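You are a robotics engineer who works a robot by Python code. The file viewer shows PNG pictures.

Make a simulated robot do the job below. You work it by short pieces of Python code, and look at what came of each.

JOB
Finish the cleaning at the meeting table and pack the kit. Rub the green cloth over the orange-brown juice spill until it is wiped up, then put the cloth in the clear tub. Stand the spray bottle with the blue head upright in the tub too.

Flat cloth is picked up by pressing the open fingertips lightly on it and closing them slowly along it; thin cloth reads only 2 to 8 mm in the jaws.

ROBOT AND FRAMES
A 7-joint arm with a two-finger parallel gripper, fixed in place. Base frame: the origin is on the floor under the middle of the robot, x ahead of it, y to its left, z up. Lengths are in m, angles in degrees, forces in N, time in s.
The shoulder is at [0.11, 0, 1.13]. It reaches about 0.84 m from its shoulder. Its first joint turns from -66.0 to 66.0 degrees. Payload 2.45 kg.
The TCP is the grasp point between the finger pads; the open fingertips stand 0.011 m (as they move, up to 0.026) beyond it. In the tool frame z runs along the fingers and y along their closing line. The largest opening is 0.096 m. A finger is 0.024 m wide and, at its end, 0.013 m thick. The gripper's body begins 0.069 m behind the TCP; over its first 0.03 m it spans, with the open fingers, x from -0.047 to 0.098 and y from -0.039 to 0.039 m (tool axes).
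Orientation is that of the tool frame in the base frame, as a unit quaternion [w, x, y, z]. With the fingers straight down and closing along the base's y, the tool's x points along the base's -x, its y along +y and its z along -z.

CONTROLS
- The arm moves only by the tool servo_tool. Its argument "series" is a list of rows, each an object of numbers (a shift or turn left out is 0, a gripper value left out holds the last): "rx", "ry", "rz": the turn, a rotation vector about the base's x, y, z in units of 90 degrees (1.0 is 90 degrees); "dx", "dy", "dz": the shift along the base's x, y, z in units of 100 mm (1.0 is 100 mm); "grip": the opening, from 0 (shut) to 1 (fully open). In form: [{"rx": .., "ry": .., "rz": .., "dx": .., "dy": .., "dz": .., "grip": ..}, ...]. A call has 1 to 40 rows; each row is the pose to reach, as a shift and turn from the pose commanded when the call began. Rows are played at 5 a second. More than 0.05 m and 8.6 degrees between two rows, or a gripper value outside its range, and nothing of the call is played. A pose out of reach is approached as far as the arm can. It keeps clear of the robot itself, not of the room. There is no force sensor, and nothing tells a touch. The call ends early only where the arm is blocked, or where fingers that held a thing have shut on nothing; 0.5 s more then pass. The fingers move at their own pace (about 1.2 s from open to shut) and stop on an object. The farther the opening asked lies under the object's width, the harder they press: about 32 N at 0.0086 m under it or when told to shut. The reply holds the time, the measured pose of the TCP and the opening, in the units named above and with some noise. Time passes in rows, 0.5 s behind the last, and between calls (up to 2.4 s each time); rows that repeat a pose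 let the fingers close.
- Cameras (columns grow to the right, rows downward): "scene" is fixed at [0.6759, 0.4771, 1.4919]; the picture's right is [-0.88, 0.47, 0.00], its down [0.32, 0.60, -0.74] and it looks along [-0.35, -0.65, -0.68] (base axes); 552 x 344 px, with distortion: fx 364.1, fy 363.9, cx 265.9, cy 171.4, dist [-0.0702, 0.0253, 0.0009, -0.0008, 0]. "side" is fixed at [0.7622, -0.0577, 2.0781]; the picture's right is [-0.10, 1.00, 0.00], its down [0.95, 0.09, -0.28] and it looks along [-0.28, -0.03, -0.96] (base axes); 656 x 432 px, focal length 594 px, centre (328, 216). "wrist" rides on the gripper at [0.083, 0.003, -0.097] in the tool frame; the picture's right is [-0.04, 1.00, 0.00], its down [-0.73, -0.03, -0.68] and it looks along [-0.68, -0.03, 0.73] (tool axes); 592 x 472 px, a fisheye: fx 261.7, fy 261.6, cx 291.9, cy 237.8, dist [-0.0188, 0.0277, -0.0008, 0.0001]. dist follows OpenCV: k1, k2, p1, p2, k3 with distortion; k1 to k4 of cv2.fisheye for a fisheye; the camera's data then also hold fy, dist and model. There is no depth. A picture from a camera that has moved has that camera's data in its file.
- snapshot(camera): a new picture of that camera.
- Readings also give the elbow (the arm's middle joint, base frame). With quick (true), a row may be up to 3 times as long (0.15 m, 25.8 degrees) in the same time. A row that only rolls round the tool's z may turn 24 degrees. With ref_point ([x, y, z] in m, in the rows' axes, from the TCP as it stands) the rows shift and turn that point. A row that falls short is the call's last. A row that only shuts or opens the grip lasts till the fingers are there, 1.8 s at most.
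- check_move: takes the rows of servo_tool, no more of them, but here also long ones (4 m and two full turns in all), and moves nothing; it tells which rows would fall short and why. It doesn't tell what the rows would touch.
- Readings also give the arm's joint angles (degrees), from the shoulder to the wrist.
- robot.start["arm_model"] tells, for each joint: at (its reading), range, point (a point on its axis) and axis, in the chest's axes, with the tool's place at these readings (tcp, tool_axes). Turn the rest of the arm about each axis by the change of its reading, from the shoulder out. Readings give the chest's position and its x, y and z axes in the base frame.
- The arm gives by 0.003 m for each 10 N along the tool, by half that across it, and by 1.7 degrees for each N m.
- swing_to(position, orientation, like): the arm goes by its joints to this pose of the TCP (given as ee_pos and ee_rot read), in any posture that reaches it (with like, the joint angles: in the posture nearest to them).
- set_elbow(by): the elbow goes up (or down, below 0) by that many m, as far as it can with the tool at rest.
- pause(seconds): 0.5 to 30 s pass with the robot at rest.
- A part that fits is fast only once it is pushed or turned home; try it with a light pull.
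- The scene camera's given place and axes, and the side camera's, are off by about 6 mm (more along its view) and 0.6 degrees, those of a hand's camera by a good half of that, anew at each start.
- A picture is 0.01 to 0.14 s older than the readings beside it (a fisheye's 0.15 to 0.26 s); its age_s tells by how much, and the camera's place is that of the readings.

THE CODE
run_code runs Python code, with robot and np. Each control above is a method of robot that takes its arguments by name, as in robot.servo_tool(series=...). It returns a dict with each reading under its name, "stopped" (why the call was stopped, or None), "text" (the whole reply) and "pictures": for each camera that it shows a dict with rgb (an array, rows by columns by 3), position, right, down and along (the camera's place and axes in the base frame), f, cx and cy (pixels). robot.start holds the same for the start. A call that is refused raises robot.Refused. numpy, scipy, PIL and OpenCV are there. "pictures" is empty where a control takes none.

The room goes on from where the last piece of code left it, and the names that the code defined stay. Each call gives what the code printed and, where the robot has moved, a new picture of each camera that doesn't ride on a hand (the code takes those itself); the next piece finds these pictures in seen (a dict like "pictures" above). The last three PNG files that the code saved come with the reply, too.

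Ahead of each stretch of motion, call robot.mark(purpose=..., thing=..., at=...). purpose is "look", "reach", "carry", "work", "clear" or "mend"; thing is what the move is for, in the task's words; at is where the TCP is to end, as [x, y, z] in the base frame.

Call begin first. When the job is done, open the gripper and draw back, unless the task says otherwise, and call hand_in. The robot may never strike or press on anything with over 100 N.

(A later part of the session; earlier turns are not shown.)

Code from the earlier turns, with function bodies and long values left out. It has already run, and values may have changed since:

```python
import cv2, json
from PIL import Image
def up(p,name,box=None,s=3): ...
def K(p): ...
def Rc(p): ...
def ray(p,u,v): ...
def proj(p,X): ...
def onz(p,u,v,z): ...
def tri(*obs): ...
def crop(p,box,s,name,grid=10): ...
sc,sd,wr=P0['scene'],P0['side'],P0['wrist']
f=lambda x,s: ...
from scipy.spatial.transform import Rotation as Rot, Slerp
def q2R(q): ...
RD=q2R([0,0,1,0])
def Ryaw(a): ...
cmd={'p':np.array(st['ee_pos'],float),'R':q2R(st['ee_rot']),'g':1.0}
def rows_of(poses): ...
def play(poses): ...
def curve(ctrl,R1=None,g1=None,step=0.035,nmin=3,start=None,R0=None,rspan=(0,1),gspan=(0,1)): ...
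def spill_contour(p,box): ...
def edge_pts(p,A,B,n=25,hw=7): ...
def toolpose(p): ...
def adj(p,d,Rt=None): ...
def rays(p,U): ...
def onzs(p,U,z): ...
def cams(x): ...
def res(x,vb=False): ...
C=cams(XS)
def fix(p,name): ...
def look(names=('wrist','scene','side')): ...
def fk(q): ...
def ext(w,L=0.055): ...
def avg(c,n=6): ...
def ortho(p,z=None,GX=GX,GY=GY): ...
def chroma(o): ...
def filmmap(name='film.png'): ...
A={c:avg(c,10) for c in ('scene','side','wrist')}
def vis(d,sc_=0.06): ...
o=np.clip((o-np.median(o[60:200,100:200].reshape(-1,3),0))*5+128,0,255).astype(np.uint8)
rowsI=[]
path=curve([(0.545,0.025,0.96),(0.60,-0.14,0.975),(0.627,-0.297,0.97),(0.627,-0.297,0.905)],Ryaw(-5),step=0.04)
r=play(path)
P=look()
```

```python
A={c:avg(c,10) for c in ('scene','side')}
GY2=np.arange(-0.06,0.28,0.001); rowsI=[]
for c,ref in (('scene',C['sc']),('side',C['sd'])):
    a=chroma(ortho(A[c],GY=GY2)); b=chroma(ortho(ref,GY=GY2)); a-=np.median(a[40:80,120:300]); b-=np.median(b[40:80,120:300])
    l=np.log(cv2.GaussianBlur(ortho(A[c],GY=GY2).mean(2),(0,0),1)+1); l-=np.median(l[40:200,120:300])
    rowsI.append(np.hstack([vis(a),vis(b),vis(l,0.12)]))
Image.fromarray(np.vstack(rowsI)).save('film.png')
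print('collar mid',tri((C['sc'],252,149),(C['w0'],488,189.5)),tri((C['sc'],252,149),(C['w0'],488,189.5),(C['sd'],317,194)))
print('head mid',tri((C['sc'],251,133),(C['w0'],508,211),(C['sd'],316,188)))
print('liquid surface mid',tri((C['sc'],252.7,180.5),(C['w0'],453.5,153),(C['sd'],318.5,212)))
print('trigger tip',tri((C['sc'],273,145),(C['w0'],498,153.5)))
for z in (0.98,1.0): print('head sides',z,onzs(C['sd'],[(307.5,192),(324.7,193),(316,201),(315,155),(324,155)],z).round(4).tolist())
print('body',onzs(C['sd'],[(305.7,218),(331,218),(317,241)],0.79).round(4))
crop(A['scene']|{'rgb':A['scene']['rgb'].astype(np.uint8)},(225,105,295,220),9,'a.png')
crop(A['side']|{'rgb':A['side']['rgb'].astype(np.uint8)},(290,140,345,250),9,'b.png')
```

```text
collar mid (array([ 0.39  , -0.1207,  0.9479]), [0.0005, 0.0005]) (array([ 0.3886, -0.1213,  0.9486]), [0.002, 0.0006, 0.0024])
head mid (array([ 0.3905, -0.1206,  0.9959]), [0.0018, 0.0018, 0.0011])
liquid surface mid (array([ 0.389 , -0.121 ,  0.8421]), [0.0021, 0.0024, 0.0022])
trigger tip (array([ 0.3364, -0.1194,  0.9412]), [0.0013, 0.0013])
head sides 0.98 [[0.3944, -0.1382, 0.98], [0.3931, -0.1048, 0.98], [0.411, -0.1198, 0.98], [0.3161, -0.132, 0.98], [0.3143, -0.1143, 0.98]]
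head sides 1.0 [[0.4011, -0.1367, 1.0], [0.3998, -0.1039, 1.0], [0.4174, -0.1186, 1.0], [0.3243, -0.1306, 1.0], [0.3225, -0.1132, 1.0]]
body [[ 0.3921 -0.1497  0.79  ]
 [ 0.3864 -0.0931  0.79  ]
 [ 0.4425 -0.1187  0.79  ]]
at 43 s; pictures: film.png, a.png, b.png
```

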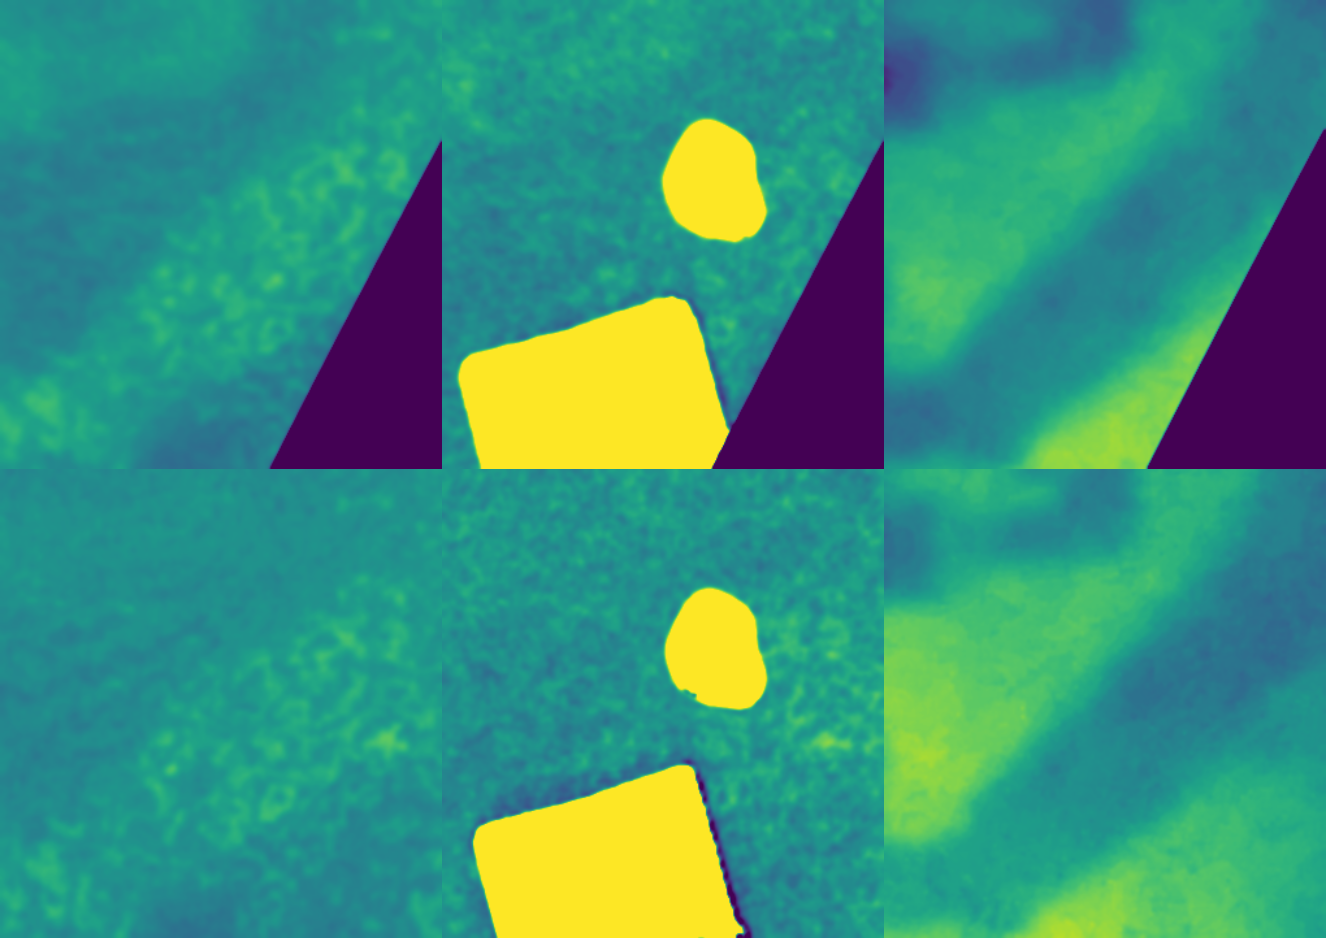

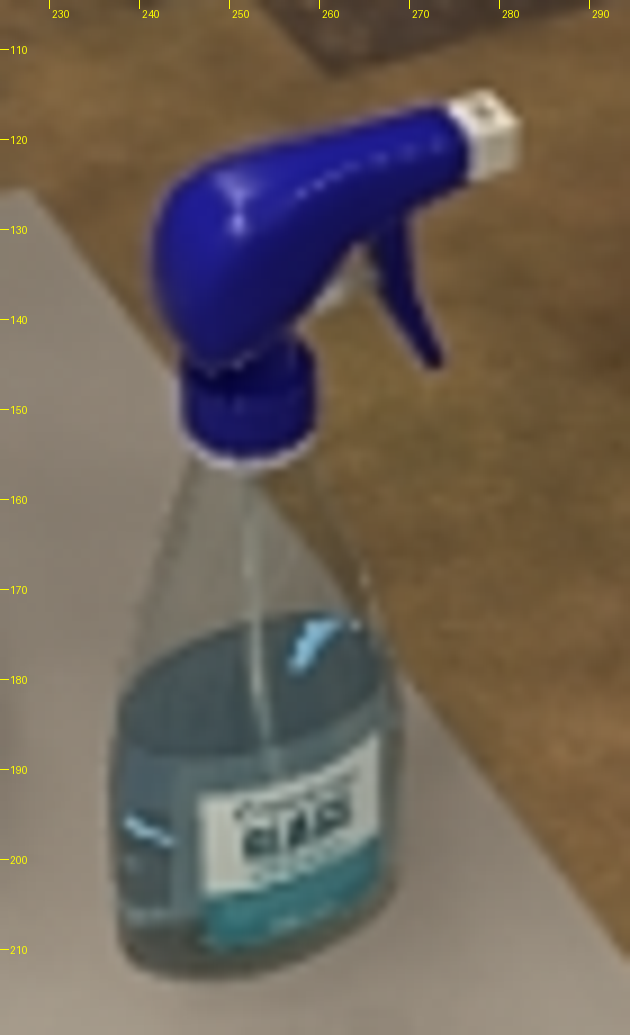

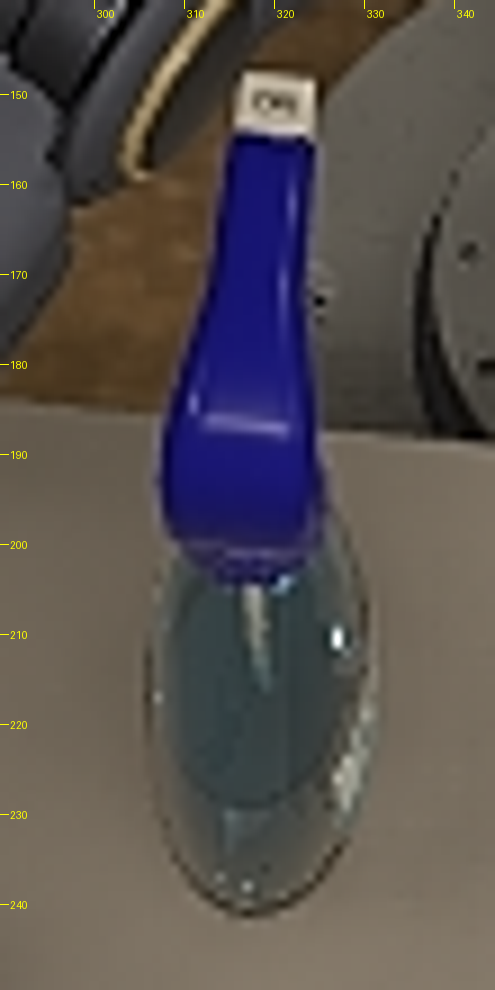

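```python
def Rt_(yaw,tilt): return Rot.from_euler('z',yaw,degrees=True)*Rot.from_euler('y',-tilt,degrees=True)*RD
robot.mark(purpose='carry',thing='green cloth',at=[0.629,-0.295,0.803])
path=curve([(0.625,-0.295,0.85),(0.629,-0.295,0.802)],Rt_(-5,9),step=0.022)
print(robot.check_move(series=rows_of(path))['text'])
r=play(path); print(r['elbow'])
P=look(); up(P['wrist'],'wrist.png',s=2); crop(P['scene'],(90,85,295,235),6,'a.png'); crop(P['side'],(155,215,300,375),6,'b.png')
```

```text
every row is in reach
t 44.7 cmd [ 0.629 -0.295  0.802] meas [0.6296, -0.295, 0.8063] diff mm [0.6 0.  4.3] rot err [-0.07 -0.18 -0.06] w 0.0227 [31.2, 74.8, 0.7, 54.5, 4.8, 42.5, -29.3]
[0.3825, -0.1661, 1.1865]
at 45 s; pictures: scene, side, wrist.png, a.png, b.png
```

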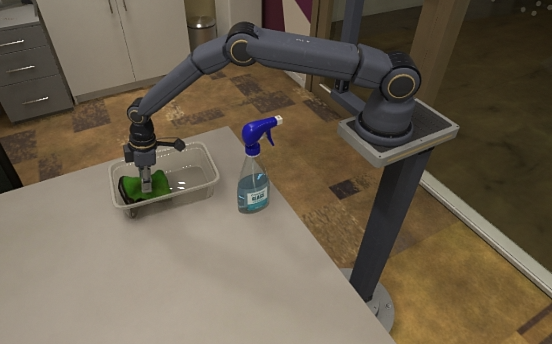

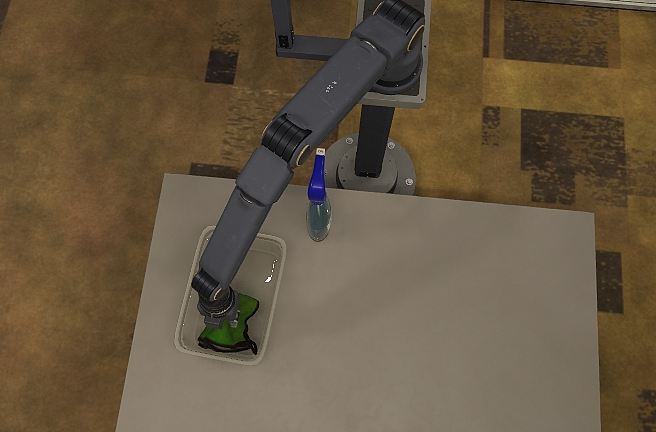

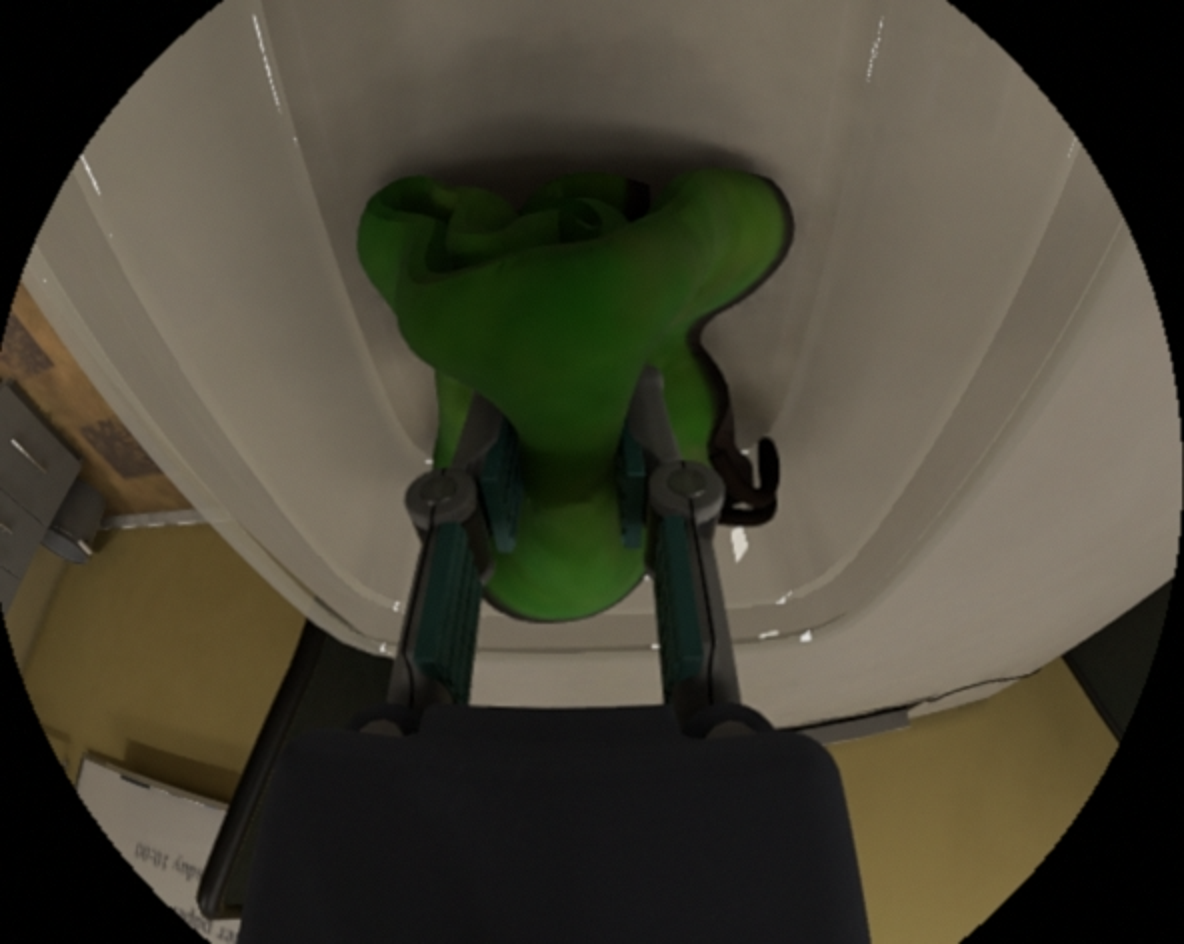

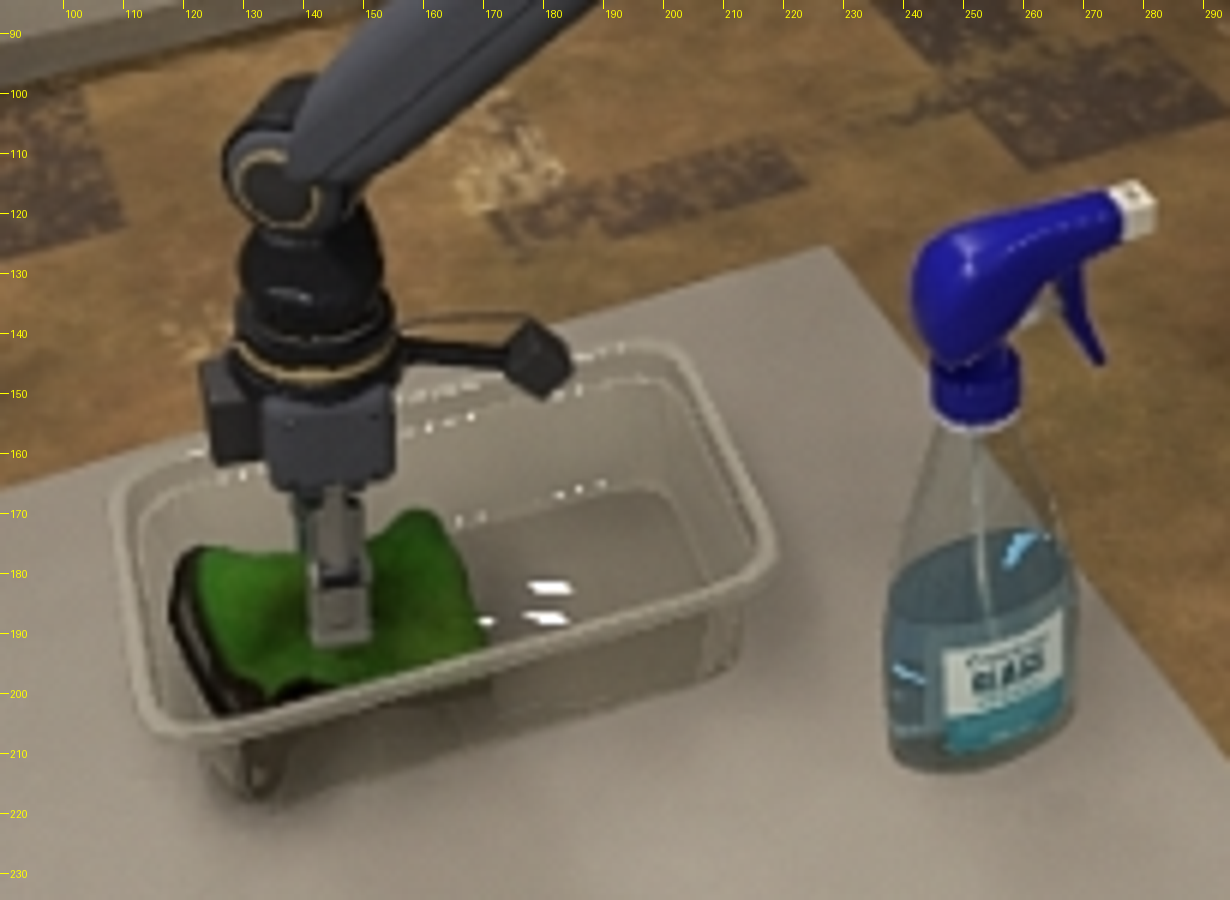

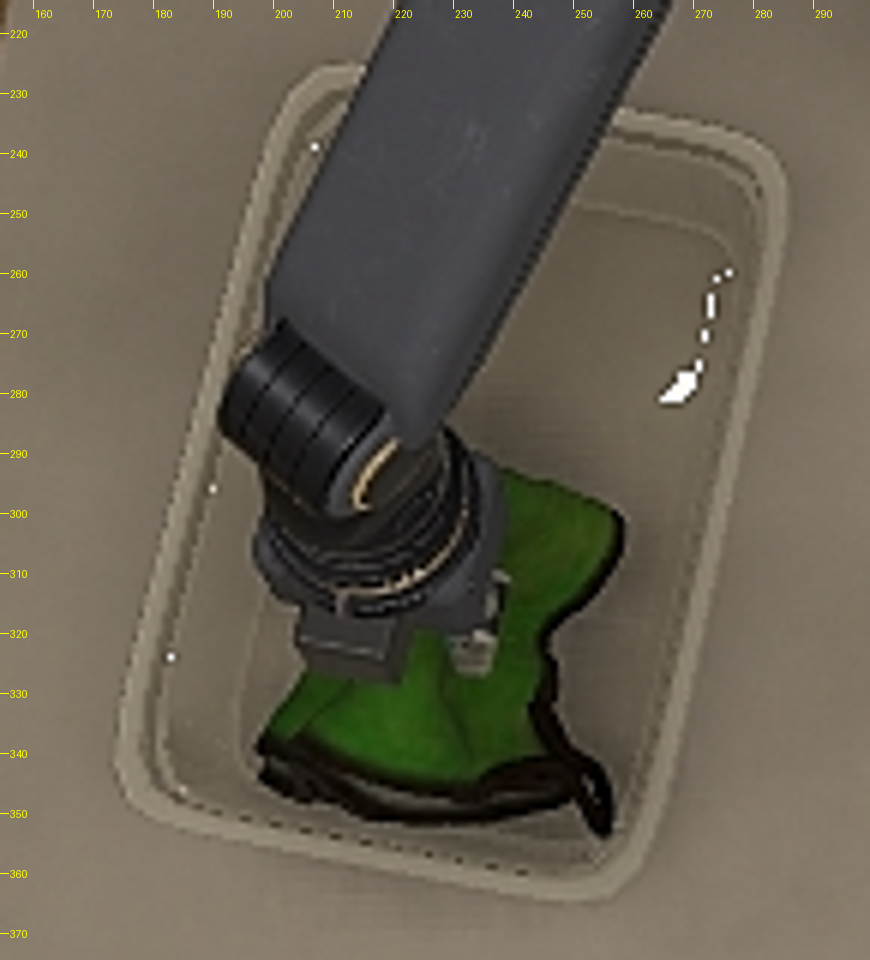

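```python
rel=[(np.array([0.629,-0.295,z]),cmd['R'],g) for z,g in [(0.804,0.38),(0.806,0.52),(0.808,0.64),(0.812,0.68)]]
g_old=cmd['g']; cmd['g']=0.68
up1=curve([(0.615,-0.293,0.96),(0.53,-0.22,1.11),(0.393,-0.121,1.125),(0.393,-0.121,1.06)],Ryaw(0),g1=0.8,step=0.045,start=rel[-1][0],rspan=(0.15,0.8),gspan=(0.2,0.4))
cmd['g']=g_old
for p,R,g in up1: print(p.round(3),round(g,2))
fut=[(np.array([0.393,-0.121,0.99]),Ryaw(0),None),(np.array([0.393,-0.121,1.10]),Ryaw(0),None),(np.array([0.45,-0.2,1.11]),Ryaw(-45),None),(np.array([0.51,-0.283,1.10]),Ryaw(-90),None),(np.array([0.51,-0.283,0.99]),Ryaw(-90),None)]
print(robot.check_move(series=rows_of(rel+up1+fut))['text'])
```

```text
[ 0.629 -0.295  0.814] 0.68
[ 0.627 -0.295  0.828] 0.68
[ 0.624 -0.293  0.858] 0.68
[ 0.617 -0.29   0.899] 0.68
[ 0.608 -0.285  0.941] 0.71
[ 0.596 -0.276  0.982] 0.76
[ 0.58  -0.263  1.02 ] 0.8
[ 0.56  -0.246  1.055] 0.8
[ 0.535 -0.225  1.084] 0.8
[ 0.504 -0.202  1.105] 0.8
[ 0.471 -0.177  1.116] 0.8
[ 0.435 -0.152  1.117] 0.8
[ 0.405 -0.13   1.102] 0.8
[ 0.394 -0.122  1.076] 0.8
[ 0.393 -0.121  1.062] 0.8
[ 0.393 -0.121  1.06 ] 0.8
every row is in reach
at 45 s; pictures: scene, side
```

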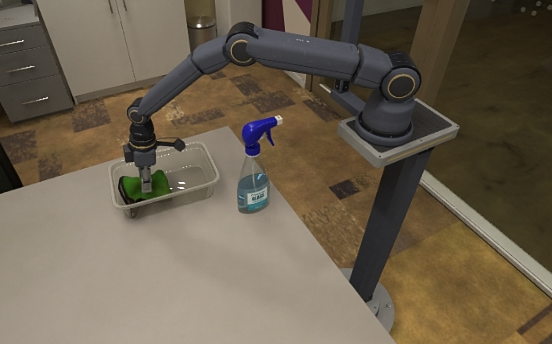

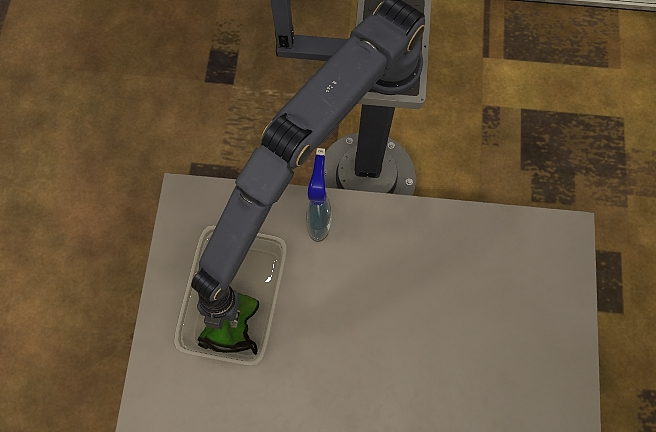

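```python
robot.mark(purpose='clear',thing='green cloth',at=[0.629,-0.295,0.812])
r=play(rel)
robot.mark(purpose='reach',thing='spray bottle with the blue head',at=[0.393,-0.121,0.99])
r=play(up1)
P=look(); up(P['wrist'],'wrist.png',s=2); crop(P['scene'],(90,45,315,235),5,'a.png'); crop(P['side'],(155,215,300,375),6,'b.png')
```

```text
t 46.1 cmd [ 0.629 -0.295  0.812] meas [0.629, -0.2942, 0.8126] diff mm [0.  0.8 0.6] rot err [0.05 0.04 0.06] w 0.065 [31.3, 73.9, 0.8, 55.2, 4.7, 43.0, -29.5]
t 49.6 cmd [ 0.393 -0.121  1.06 ] meas [0.394, -0.1203, 1.0614] diff mm [1.  0.7 1.4] rot err [ 0.23 -0.11 -0.  ] w 0.0768 [21.6, 6.3, -1.7, 123.7, 0.7, 50.1, -23.7]
at 50 s; pictures: scene, side, wrist.png, a.png, b.png
```

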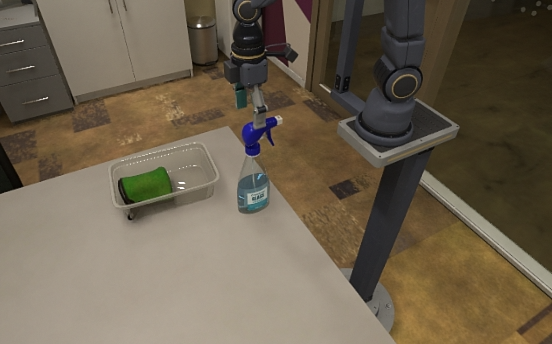

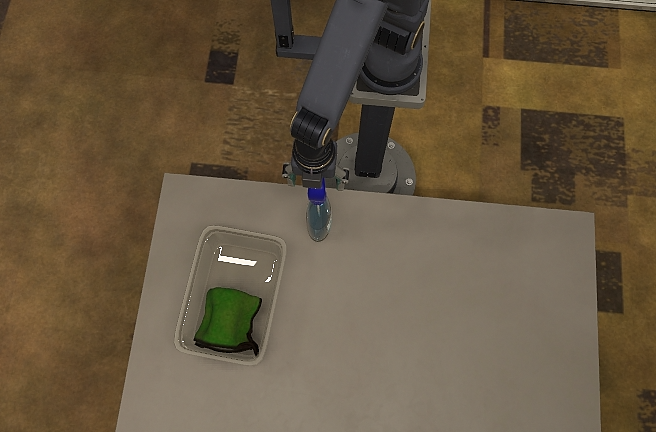

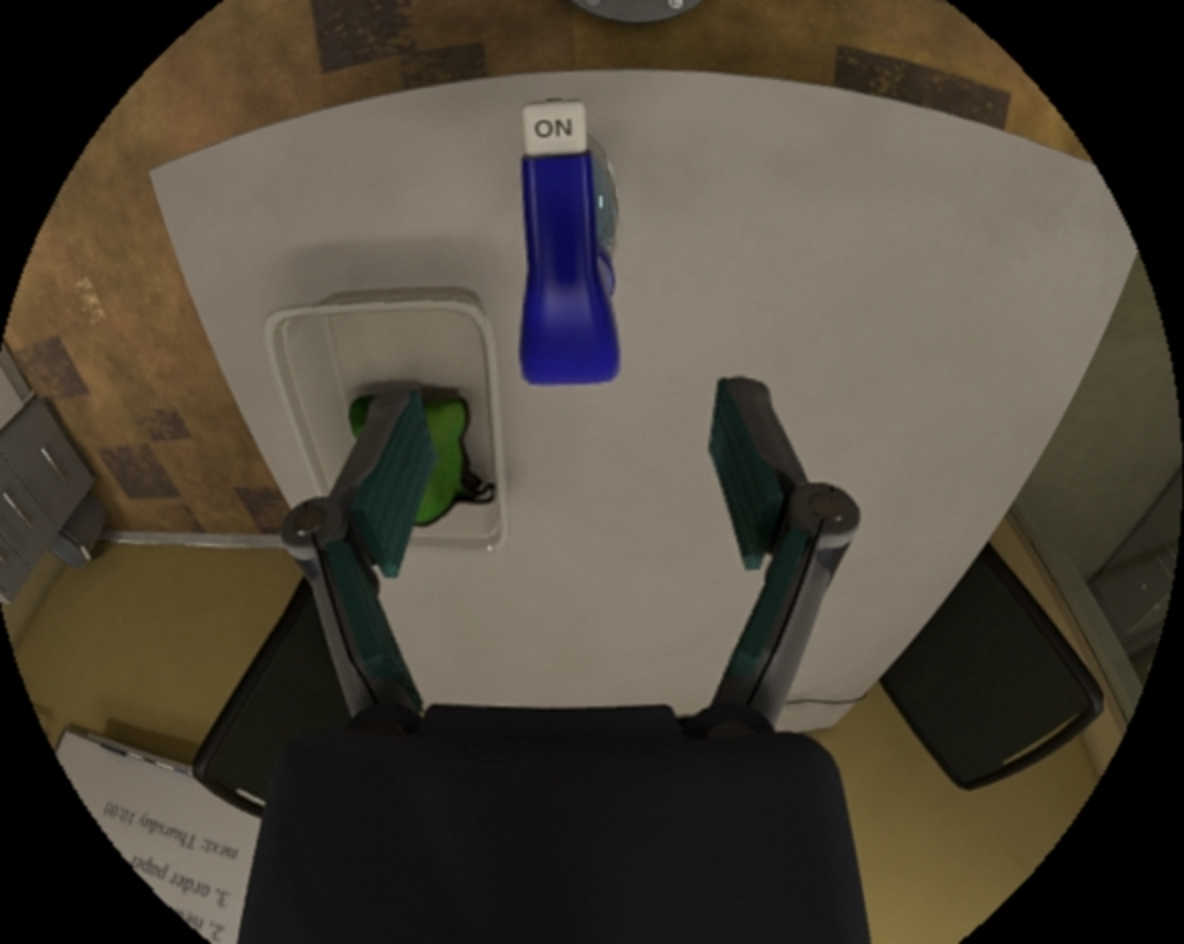

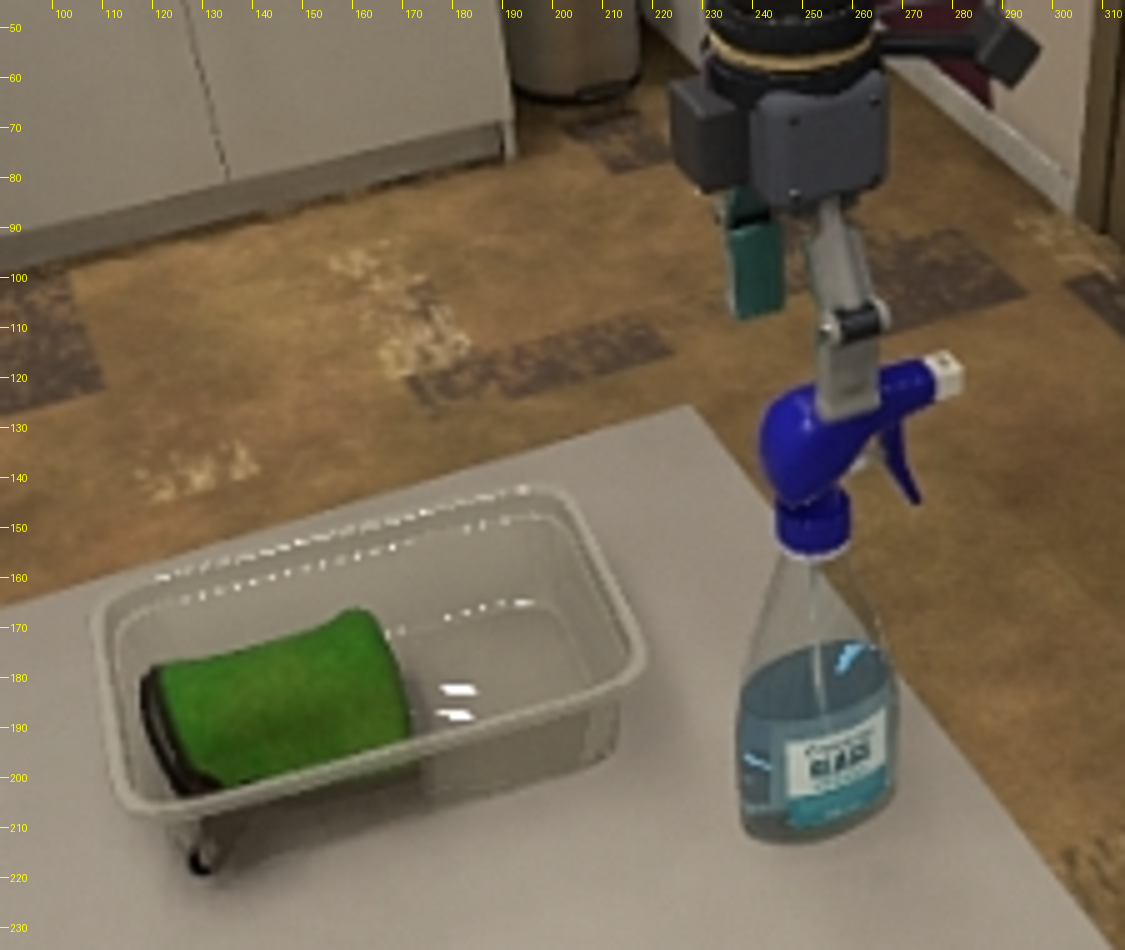

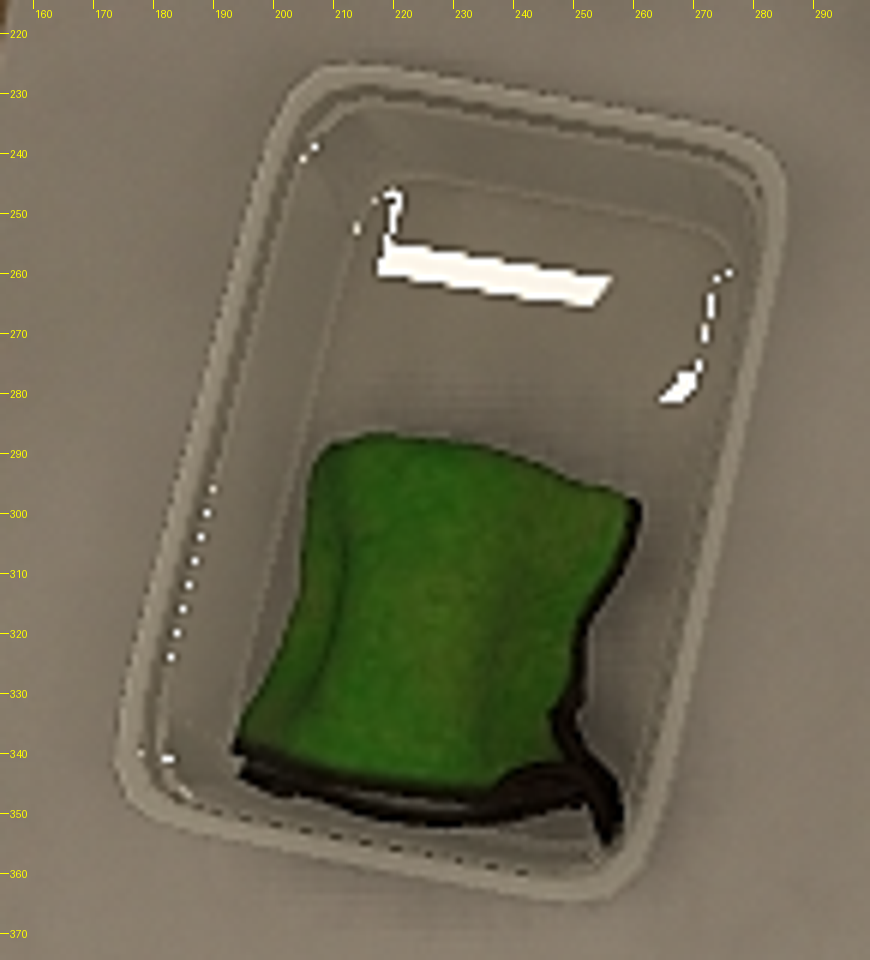

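```python
P=look(); w2=P['wrist']; print(toolpose(robot.snapshot(camera='wrist')['pictures']['wrist'])[0])
im=w2['rgb'].astype(int); m=(im[...,2]>im[...,0]+25)&(im[...,2]>im[...,1]+25); m[:, :240]=0; m[:,330:]=0; m[200:]=0
for v in range(80,195,8):
    xs=np.where(m[v])[0]
    if len(xs): 
        X=onzs(w2,[(xs.min()-.5,v),(xs.max()+.5,v)],1.0 if v>125 else 1.008); print(v,X.mean(0).round(4),round(X[1,1]-X[0,1],4))
print('ON',tri((w2,276.5,64),(C['w0'],540.5,174.5),(C['sc'],278.2,117)))
# side profile of the head from the first wrist picture, on the plane y=-0.121
for uv in [(541,181),(531,203),(521,222),(510,228),(497,224),(488,213),(492,203),(500,195),(511,192),(527,174),(479,187),(489,177)]:
    o,d=ray(C['w0'],*uv); print(uv,(o+d*(-0.121-o[1])/d[1]).round(3))
print('cloth near edge',onzs(C['sd'],[(217,286.5),(235,289),(250,294.5),(260,297.5)],0.78).round(3))
crop(w2,(235,40,335,205),6,'a.png')
```

```text
[ 0.39608698 -0.1192375   1.06106128]
80 [ 0.3342 -0.1196  1.008 ] 0.0181
88 [ 0.3388 -0.1196  1.008 ] 0.0189
96 [ 0.3435 -0.1198  1.008 ] 0.0191
104 [ 0.3482 -0.1195  1.008 ] 0.0193
112 [ 0.353  -0.1198  1.008 ] 0.0196
120 [ 0.3579 -0.1198  1.008 ] 0.0193
128 [ 0.3656 -0.1189  1.    ] 0.0236
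136 [ 0.3709 -0.118   1.    ] 0.0252
144 [ 0.3763 -0.1201  1.    ] 0.0244
152 [ 0.3819 -0.1198  1.    ] 0.0273
160 [ 0.3877 -0.1198  1.    ] 0.0284
168 [ 0.3936 -0.1198  1.    ] 0.0309
176 [ 0.3997 -0.1198  1.    ] 0.0322
184 [ 0.406  -0.1201  1.    ] 0.0328
192 [ 0.4123 -0.1281  1.    ] 0.0014
ON (array([ 0.3236, -0.1196,  1.0177]), [0.0009, 0.0005, 0.0005])
(541, 181) [ 0.328 -0.121  1.023]
(531, 203) [ 0.357 -0.121  1.024]
(521, 222) [ 0.384 -0.121  1.024]
(510, 228) [ 0.402 -0.121  1.014]
(497, 224) [ 0.415 -0.121  0.991]
(488, 213) [ 0.416 -0.121  0.967]
(492, 203) [ 0.399 -0.121  0.966]
(500, 195) [ 0.381 -0.121  0.973]
(511, 192) [ 0.366 -0.121  0.989]
(527, 174) [ 0.333 -0.121  1.   ]
(479, 187) [ 0.398 -0.121  0.929]
(489, 177) [ 0.374 -0.121  0.941]
cloth near edge [[ 0.564 -0.326  0.78 ]
 [ 0.566 -0.286  0.78 ]
 [ 0.574 -0.252  0.78 ]
 [ 0.579 -0.229  0.78 ]]
at 50 s; pictures: a.png
```

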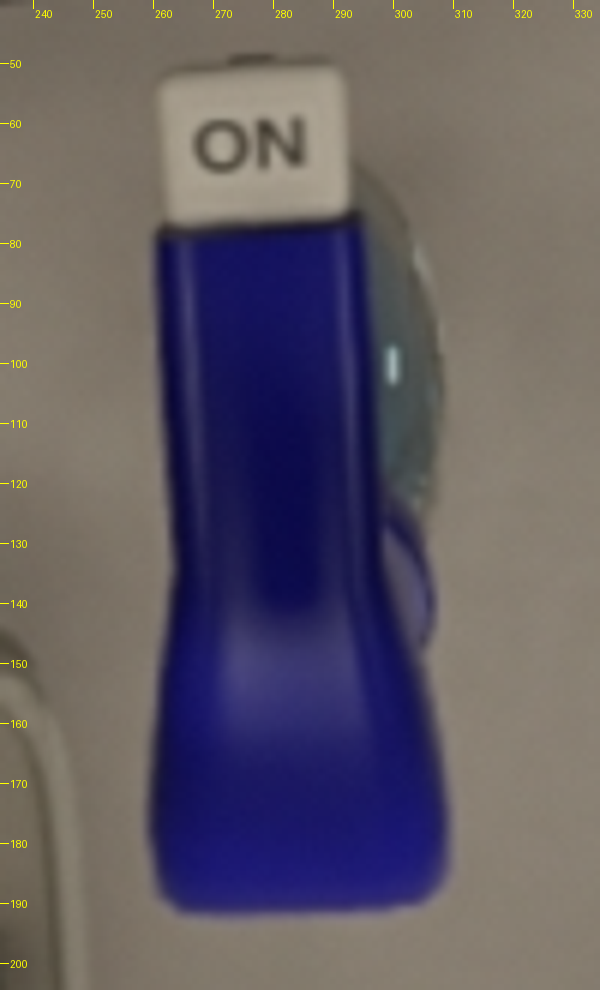

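```python
robot.mark(purpose='reach',thing='spray bottle with the blue head',at=[0.391,-0.121,0.970])
G=np.array([0.3905,-0.1213,0.969])
path=curve([G],step=0.022)
path+=[(G,cmd['R'],g) for g in (0.66,0.53,0.43,0.35,0.2,0.0)]
r=play(path)
P=look(); up(P['wrist'],'wrist.png',s=2); crop(P['scene'],(205,60,315,225),6,'a.png')
PG=P
```

```text
t 53.7 cmd [ 0.3905 -0.1213  0.969 ] meas [0.3894, -0.118, 0.9704] diff mm [-1.1  3.3  1.4] rot err [ 0.11  0.11 -0.11] w 0.0344 [21.5, 18.4, -1.8, 130.7, 1.2, 31.1, -24.2]
at 54 s; pictures: scene, side, wrist.png, a.png
```

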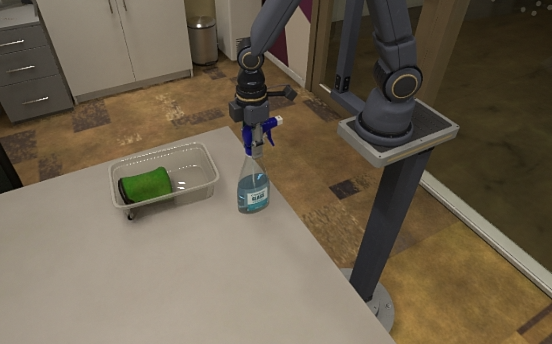

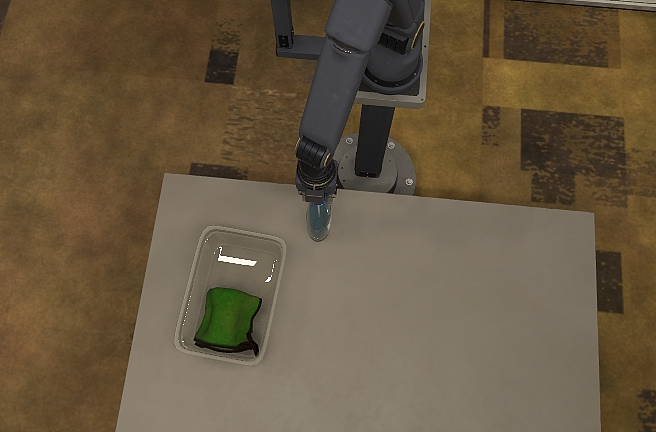

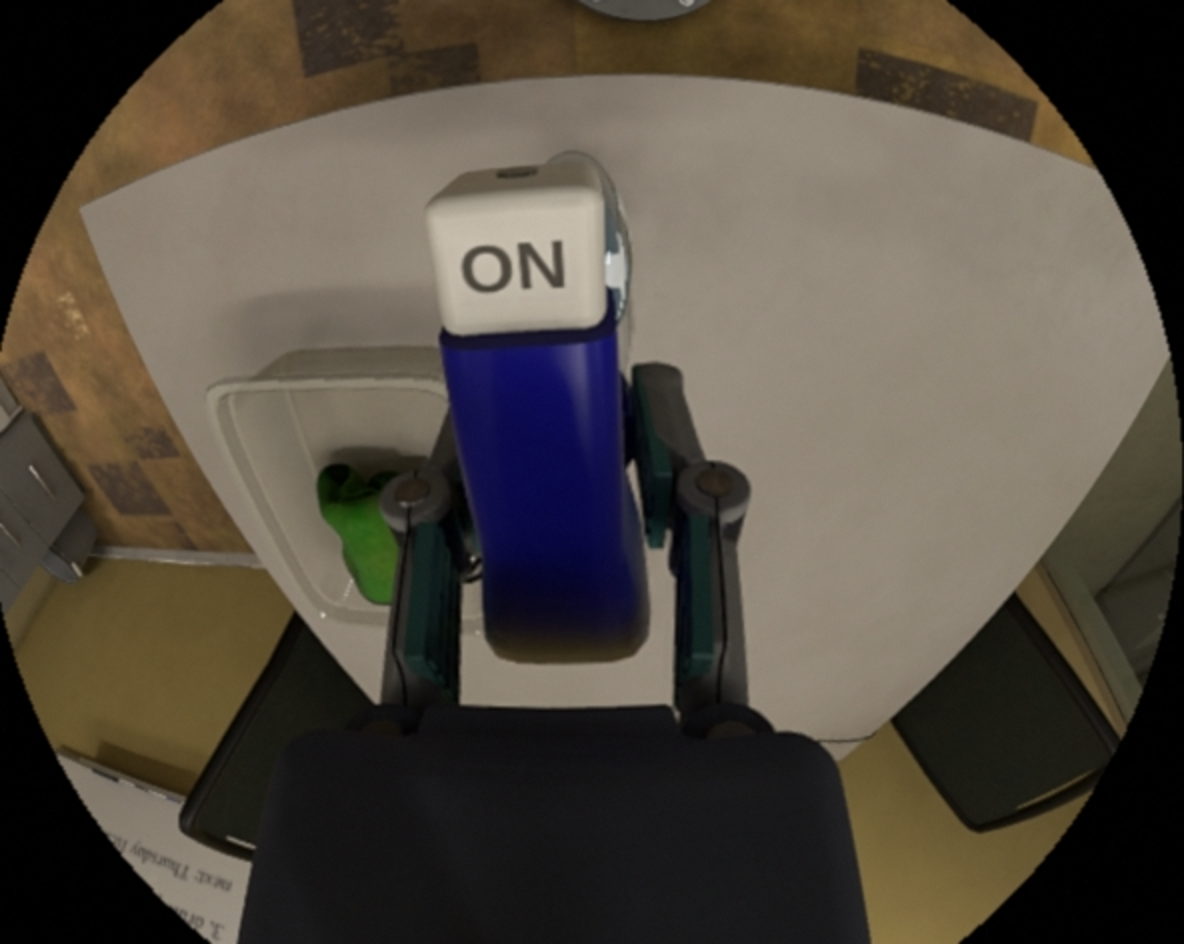

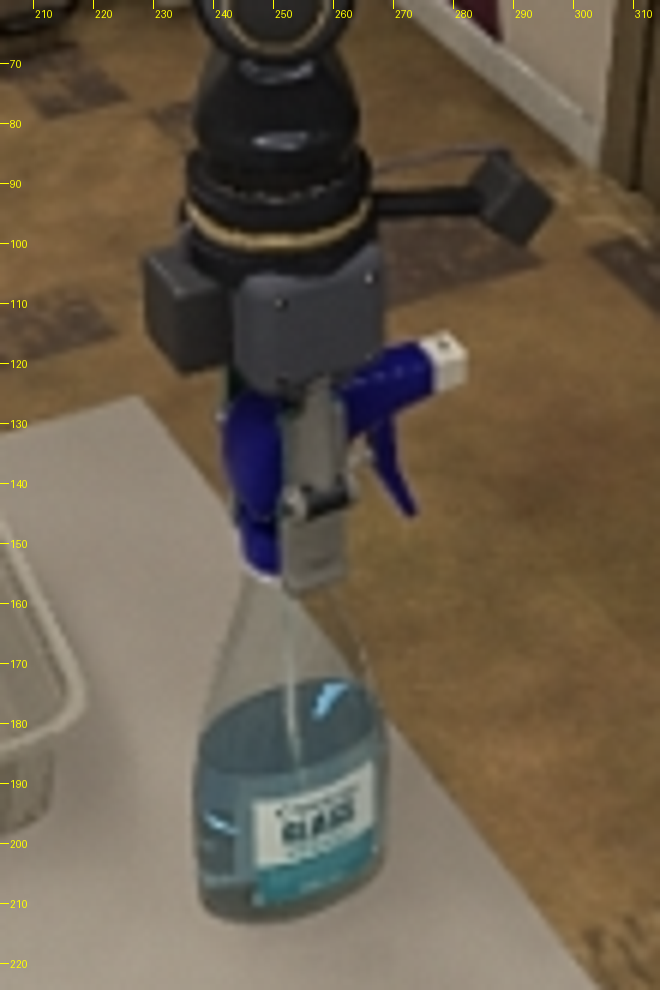

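```python
robot.mark(purpose='carry',thing='spray bottle with the blue head',at=[0.513,-0.282,0.973])
path=curve([(0.3905,-0.1213,1.06),(0.395,-0.127,1.105),(0.507,-0.276,1.105),(0.513,-0.283,1.09),(0.513,-0.283,1.06)],Ryaw(-95),step=0.025,rspan=(0.2,0.95))
print(len(path)); print(np.array([np.r_[p,np.degrees((R*RD.inv()).as_rotvec()[2])] for p,R,g in path]).round(3))
ck=robot.check_move(series=rows_of(path))['text']; print(ck)
if 'every row' in ck:
    r=play(path)
    P=look(); up(P['wrist'],'wrist.png',s=2); crop(P['scene'],(90,20,260,230),5,'a.png'); crop(P['side'],(155,195,300,375),6,'b.png')
```

```text
25
[[  0.391  -0.121   0.969   0.   ]
 [  0.391  -0.121   0.972   0.   ]
 [  0.391  -0.121   0.979   0.   ]
 [  0.391  -0.121   0.99    0.   ]
 [  0.391  -0.121   1.005   0.   ]
 [  0.391  -0.122   1.024   0.   ]
 [  0.391  -0.122   1.042  -0.929]
 [  0.392  -0.123   1.061  -7.684]
 [  0.393  -0.124   1.08  -14.44 ]
 [  0.399  -0.133   1.094 -21.196]
 [  0.41   -0.147   1.1   -27.951]
 [  0.421  -0.162   1.103 -34.707]
 [  0.433  -0.177   1.104 -41.462]
 [  0.444  -0.192   1.105 -48.218]
 [  0.455  -0.207   1.105 -54.973]
 [  0.467  -0.222   1.105 -61.729]
 [  0.478  -0.237   1.104 -68.484]
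 [  0.489  -0.253   1.104 -75.24 ]
 [  0.501  -0.268   1.102 -81.993]
 [  0.511  -0.28    1.096 -88.471]
 [  0.513  -0.282   1.081 -93.963]
 [  0.513  -0.283   1.069 -95.   ]
 [  0.513  -0.283   1.063 -95.   ]
 [  0.513  -0.283   1.06  -95.   ]
 [  0.513  -0.283   1.06  -95.   ]]
every row is in reach
STOPPED clock: 56.0
ee_pos: [0.3913, -0.1237, 1.0753]
ee_rot: [-0.001, 0.118, 0.993, 0.0]
gripper_width: 0.0
joint angles: [20.1, 4.5, -3.5, 122.4, 0.3, 53.0, -10.2]
elbow: [0.1609, -0.0194, 1.4484]
joints allow a turn about the tool's z of: [180.0, -160.0]
chest position: [0.11, 0.001, 1.1298]
chest axes: [[1.0, 0.0, 0.0], [0.0, 1.0, 0.0], [0.0, 0.0, 1.0]]
stopped in row 9: the held thing left the tool; the commanded pose is now the measured one
t 56.0 cmd [ 0.3905 -0.1213  0.969 ] meas [0.3913, -0.1237, 1.0753] diff mm [  0.8  -2.4 106.3] rot err [ -0.     0.11 -13.55] w 0.0 [20.1, 4.5, -3.5, 122.4, 0.3, 53.0, -10.2]
at 56 s; pictures: scene, side, wrist.png, a.png, b.png
```

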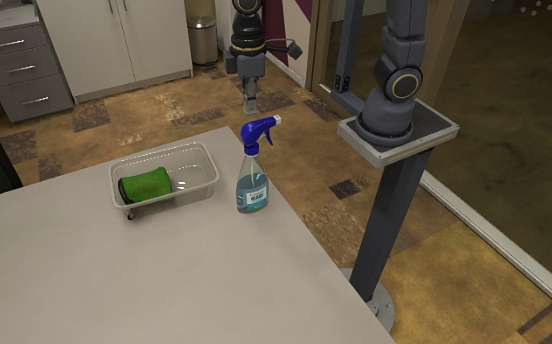

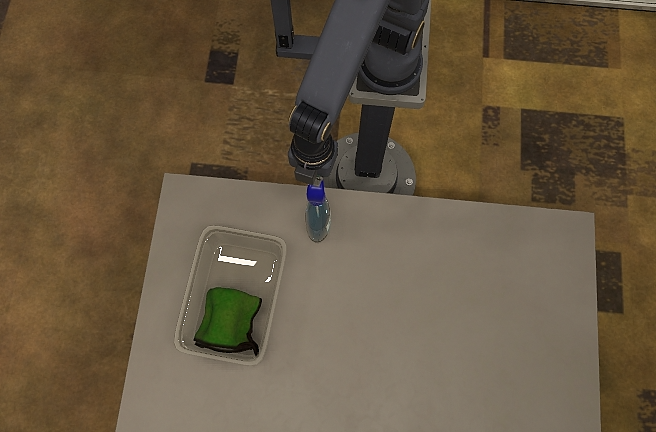

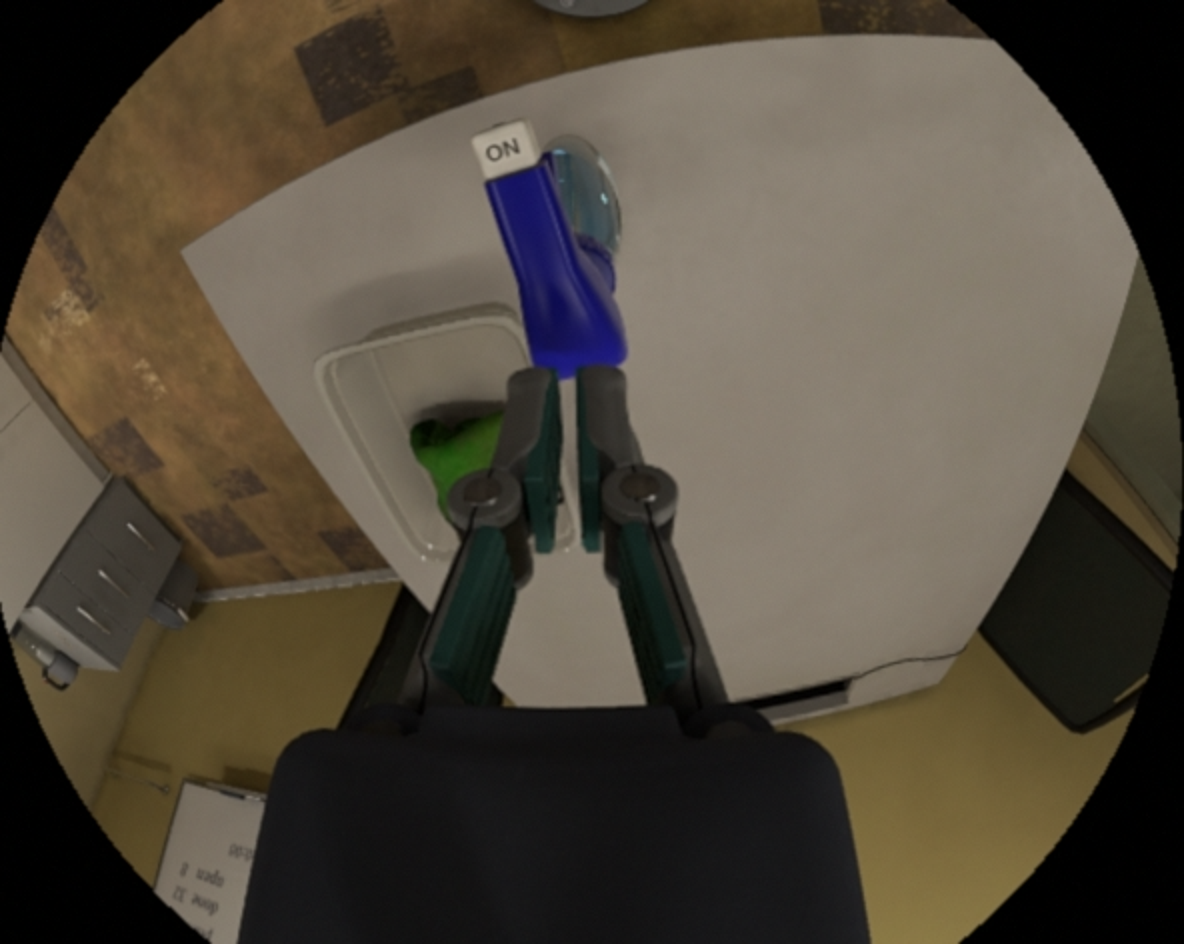

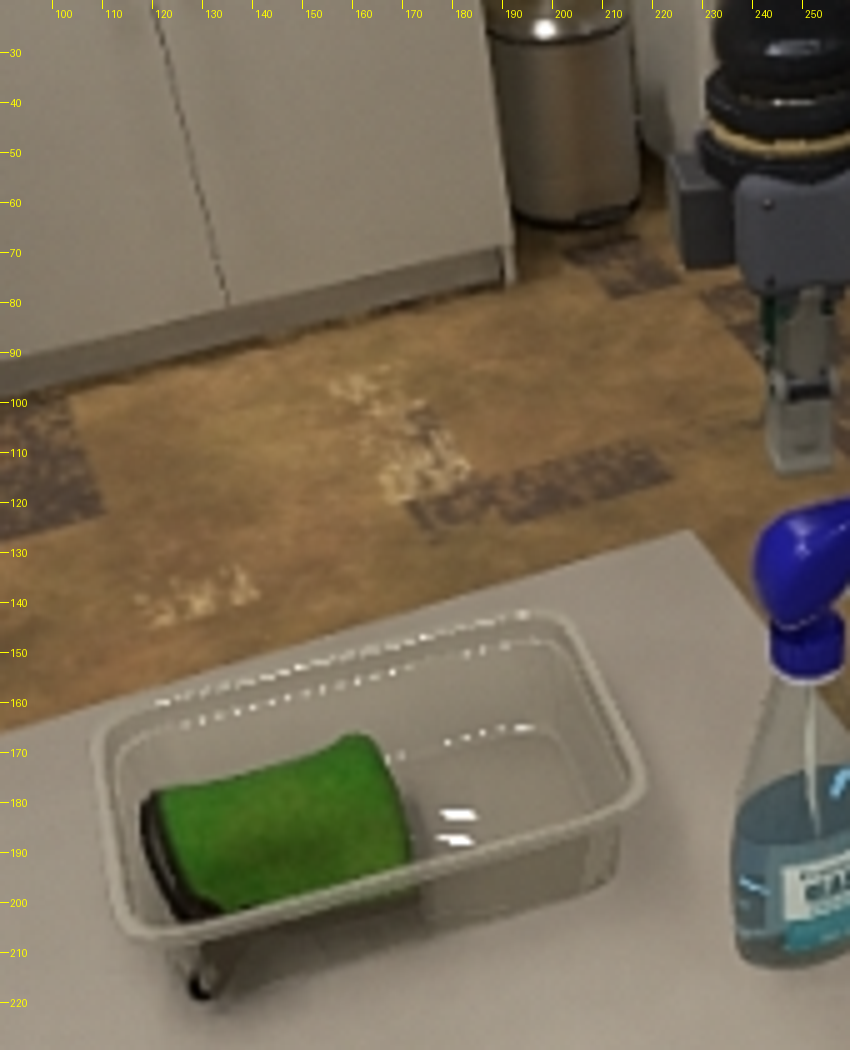

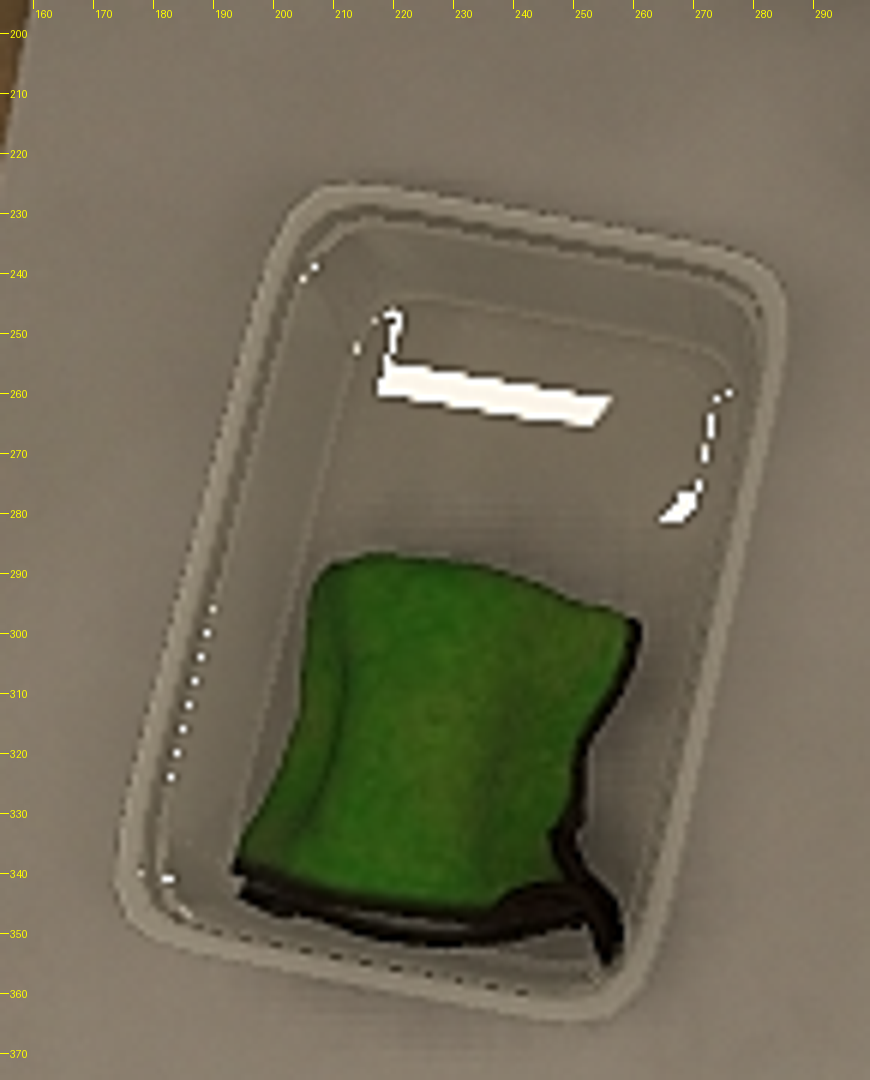

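```python
cmd['p']=np.array(r['ee_pos']); cmd['R']=q2R(r['ee_rot']); cmd['g']=0.0
PS=P; P=look(); w3=P['wrist']
def headline(w):
    im=w['rgb'].astype(int); m=(im[...,2]>im[...,0]+25)&(im[...,2]>im[...,1]+25); m[:, :225]=0; m[:,330:]=0; m[200:]=0
    ys,xs=np.nonzero(m); return xs.mean().round(2),ys.mean().round(2),len(xs)
print(headline(PS['wrist']),headline(w3),PS['wrist']['position'],w3['position'])
def blue(p):
    im=p['rgb'].astype(int); m=(im[...,2]>im[...,0]+45)&(im[...,2]>im[...,1]+45); m[:, :225]=0; m[:,300:]=0; m[160:]=0; m[:112]=0
    ys,xs=np.nonzero(m); return xs.mean().round(2),ys.mean().round(2),len(xs)
print(blue(sc),blue(PS['scene']),blue(seen['scene']),blue(P['scene']))
crop(w3,(225,50,330,200),6,'a.png')
B=avg('scene',8); B['rgb']=B['rgb'].astype(np.uint8)
i1=crop(B,(230,105,295,220),8,'b.png'); i0=crop(A['scene']|{'rgb':A['scene']['rgb'].astype(np.uint8)},(230,105,295,220),8,'b.png'); i2=crop(PG['scene'],(230,105,295,220),8,'b.png')
Image.fromarray(np.hstack([np.array(i0),np.array(i2),np.array(i1)])).save('b.png')
g=dict(wr); g['rgb']=(255*(wr['rgb']/255.)**0.55).astype(np.uint8); crop(g,(460,145,550,235),11,'c.png')
```

```text
(np.float64(277.21), np.float64(138.49), 4025) (np.float64(277.14), np.float64(138.66), 3987) [ 0.31435991 -0.09573465  1.16854268] [ 0.31435991 -0.09573465  1.16854268]
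(np.float64(256.01), np.float64(133.12), 647) (np.float64(254.65), np.float64(132.96), 624) (np.float64(254.63), np.float64(133.03), 627) (np.float64(254.62), np.float64(133.03), 627)
at 56 s; pictures: a.png, b.png, c.png
```

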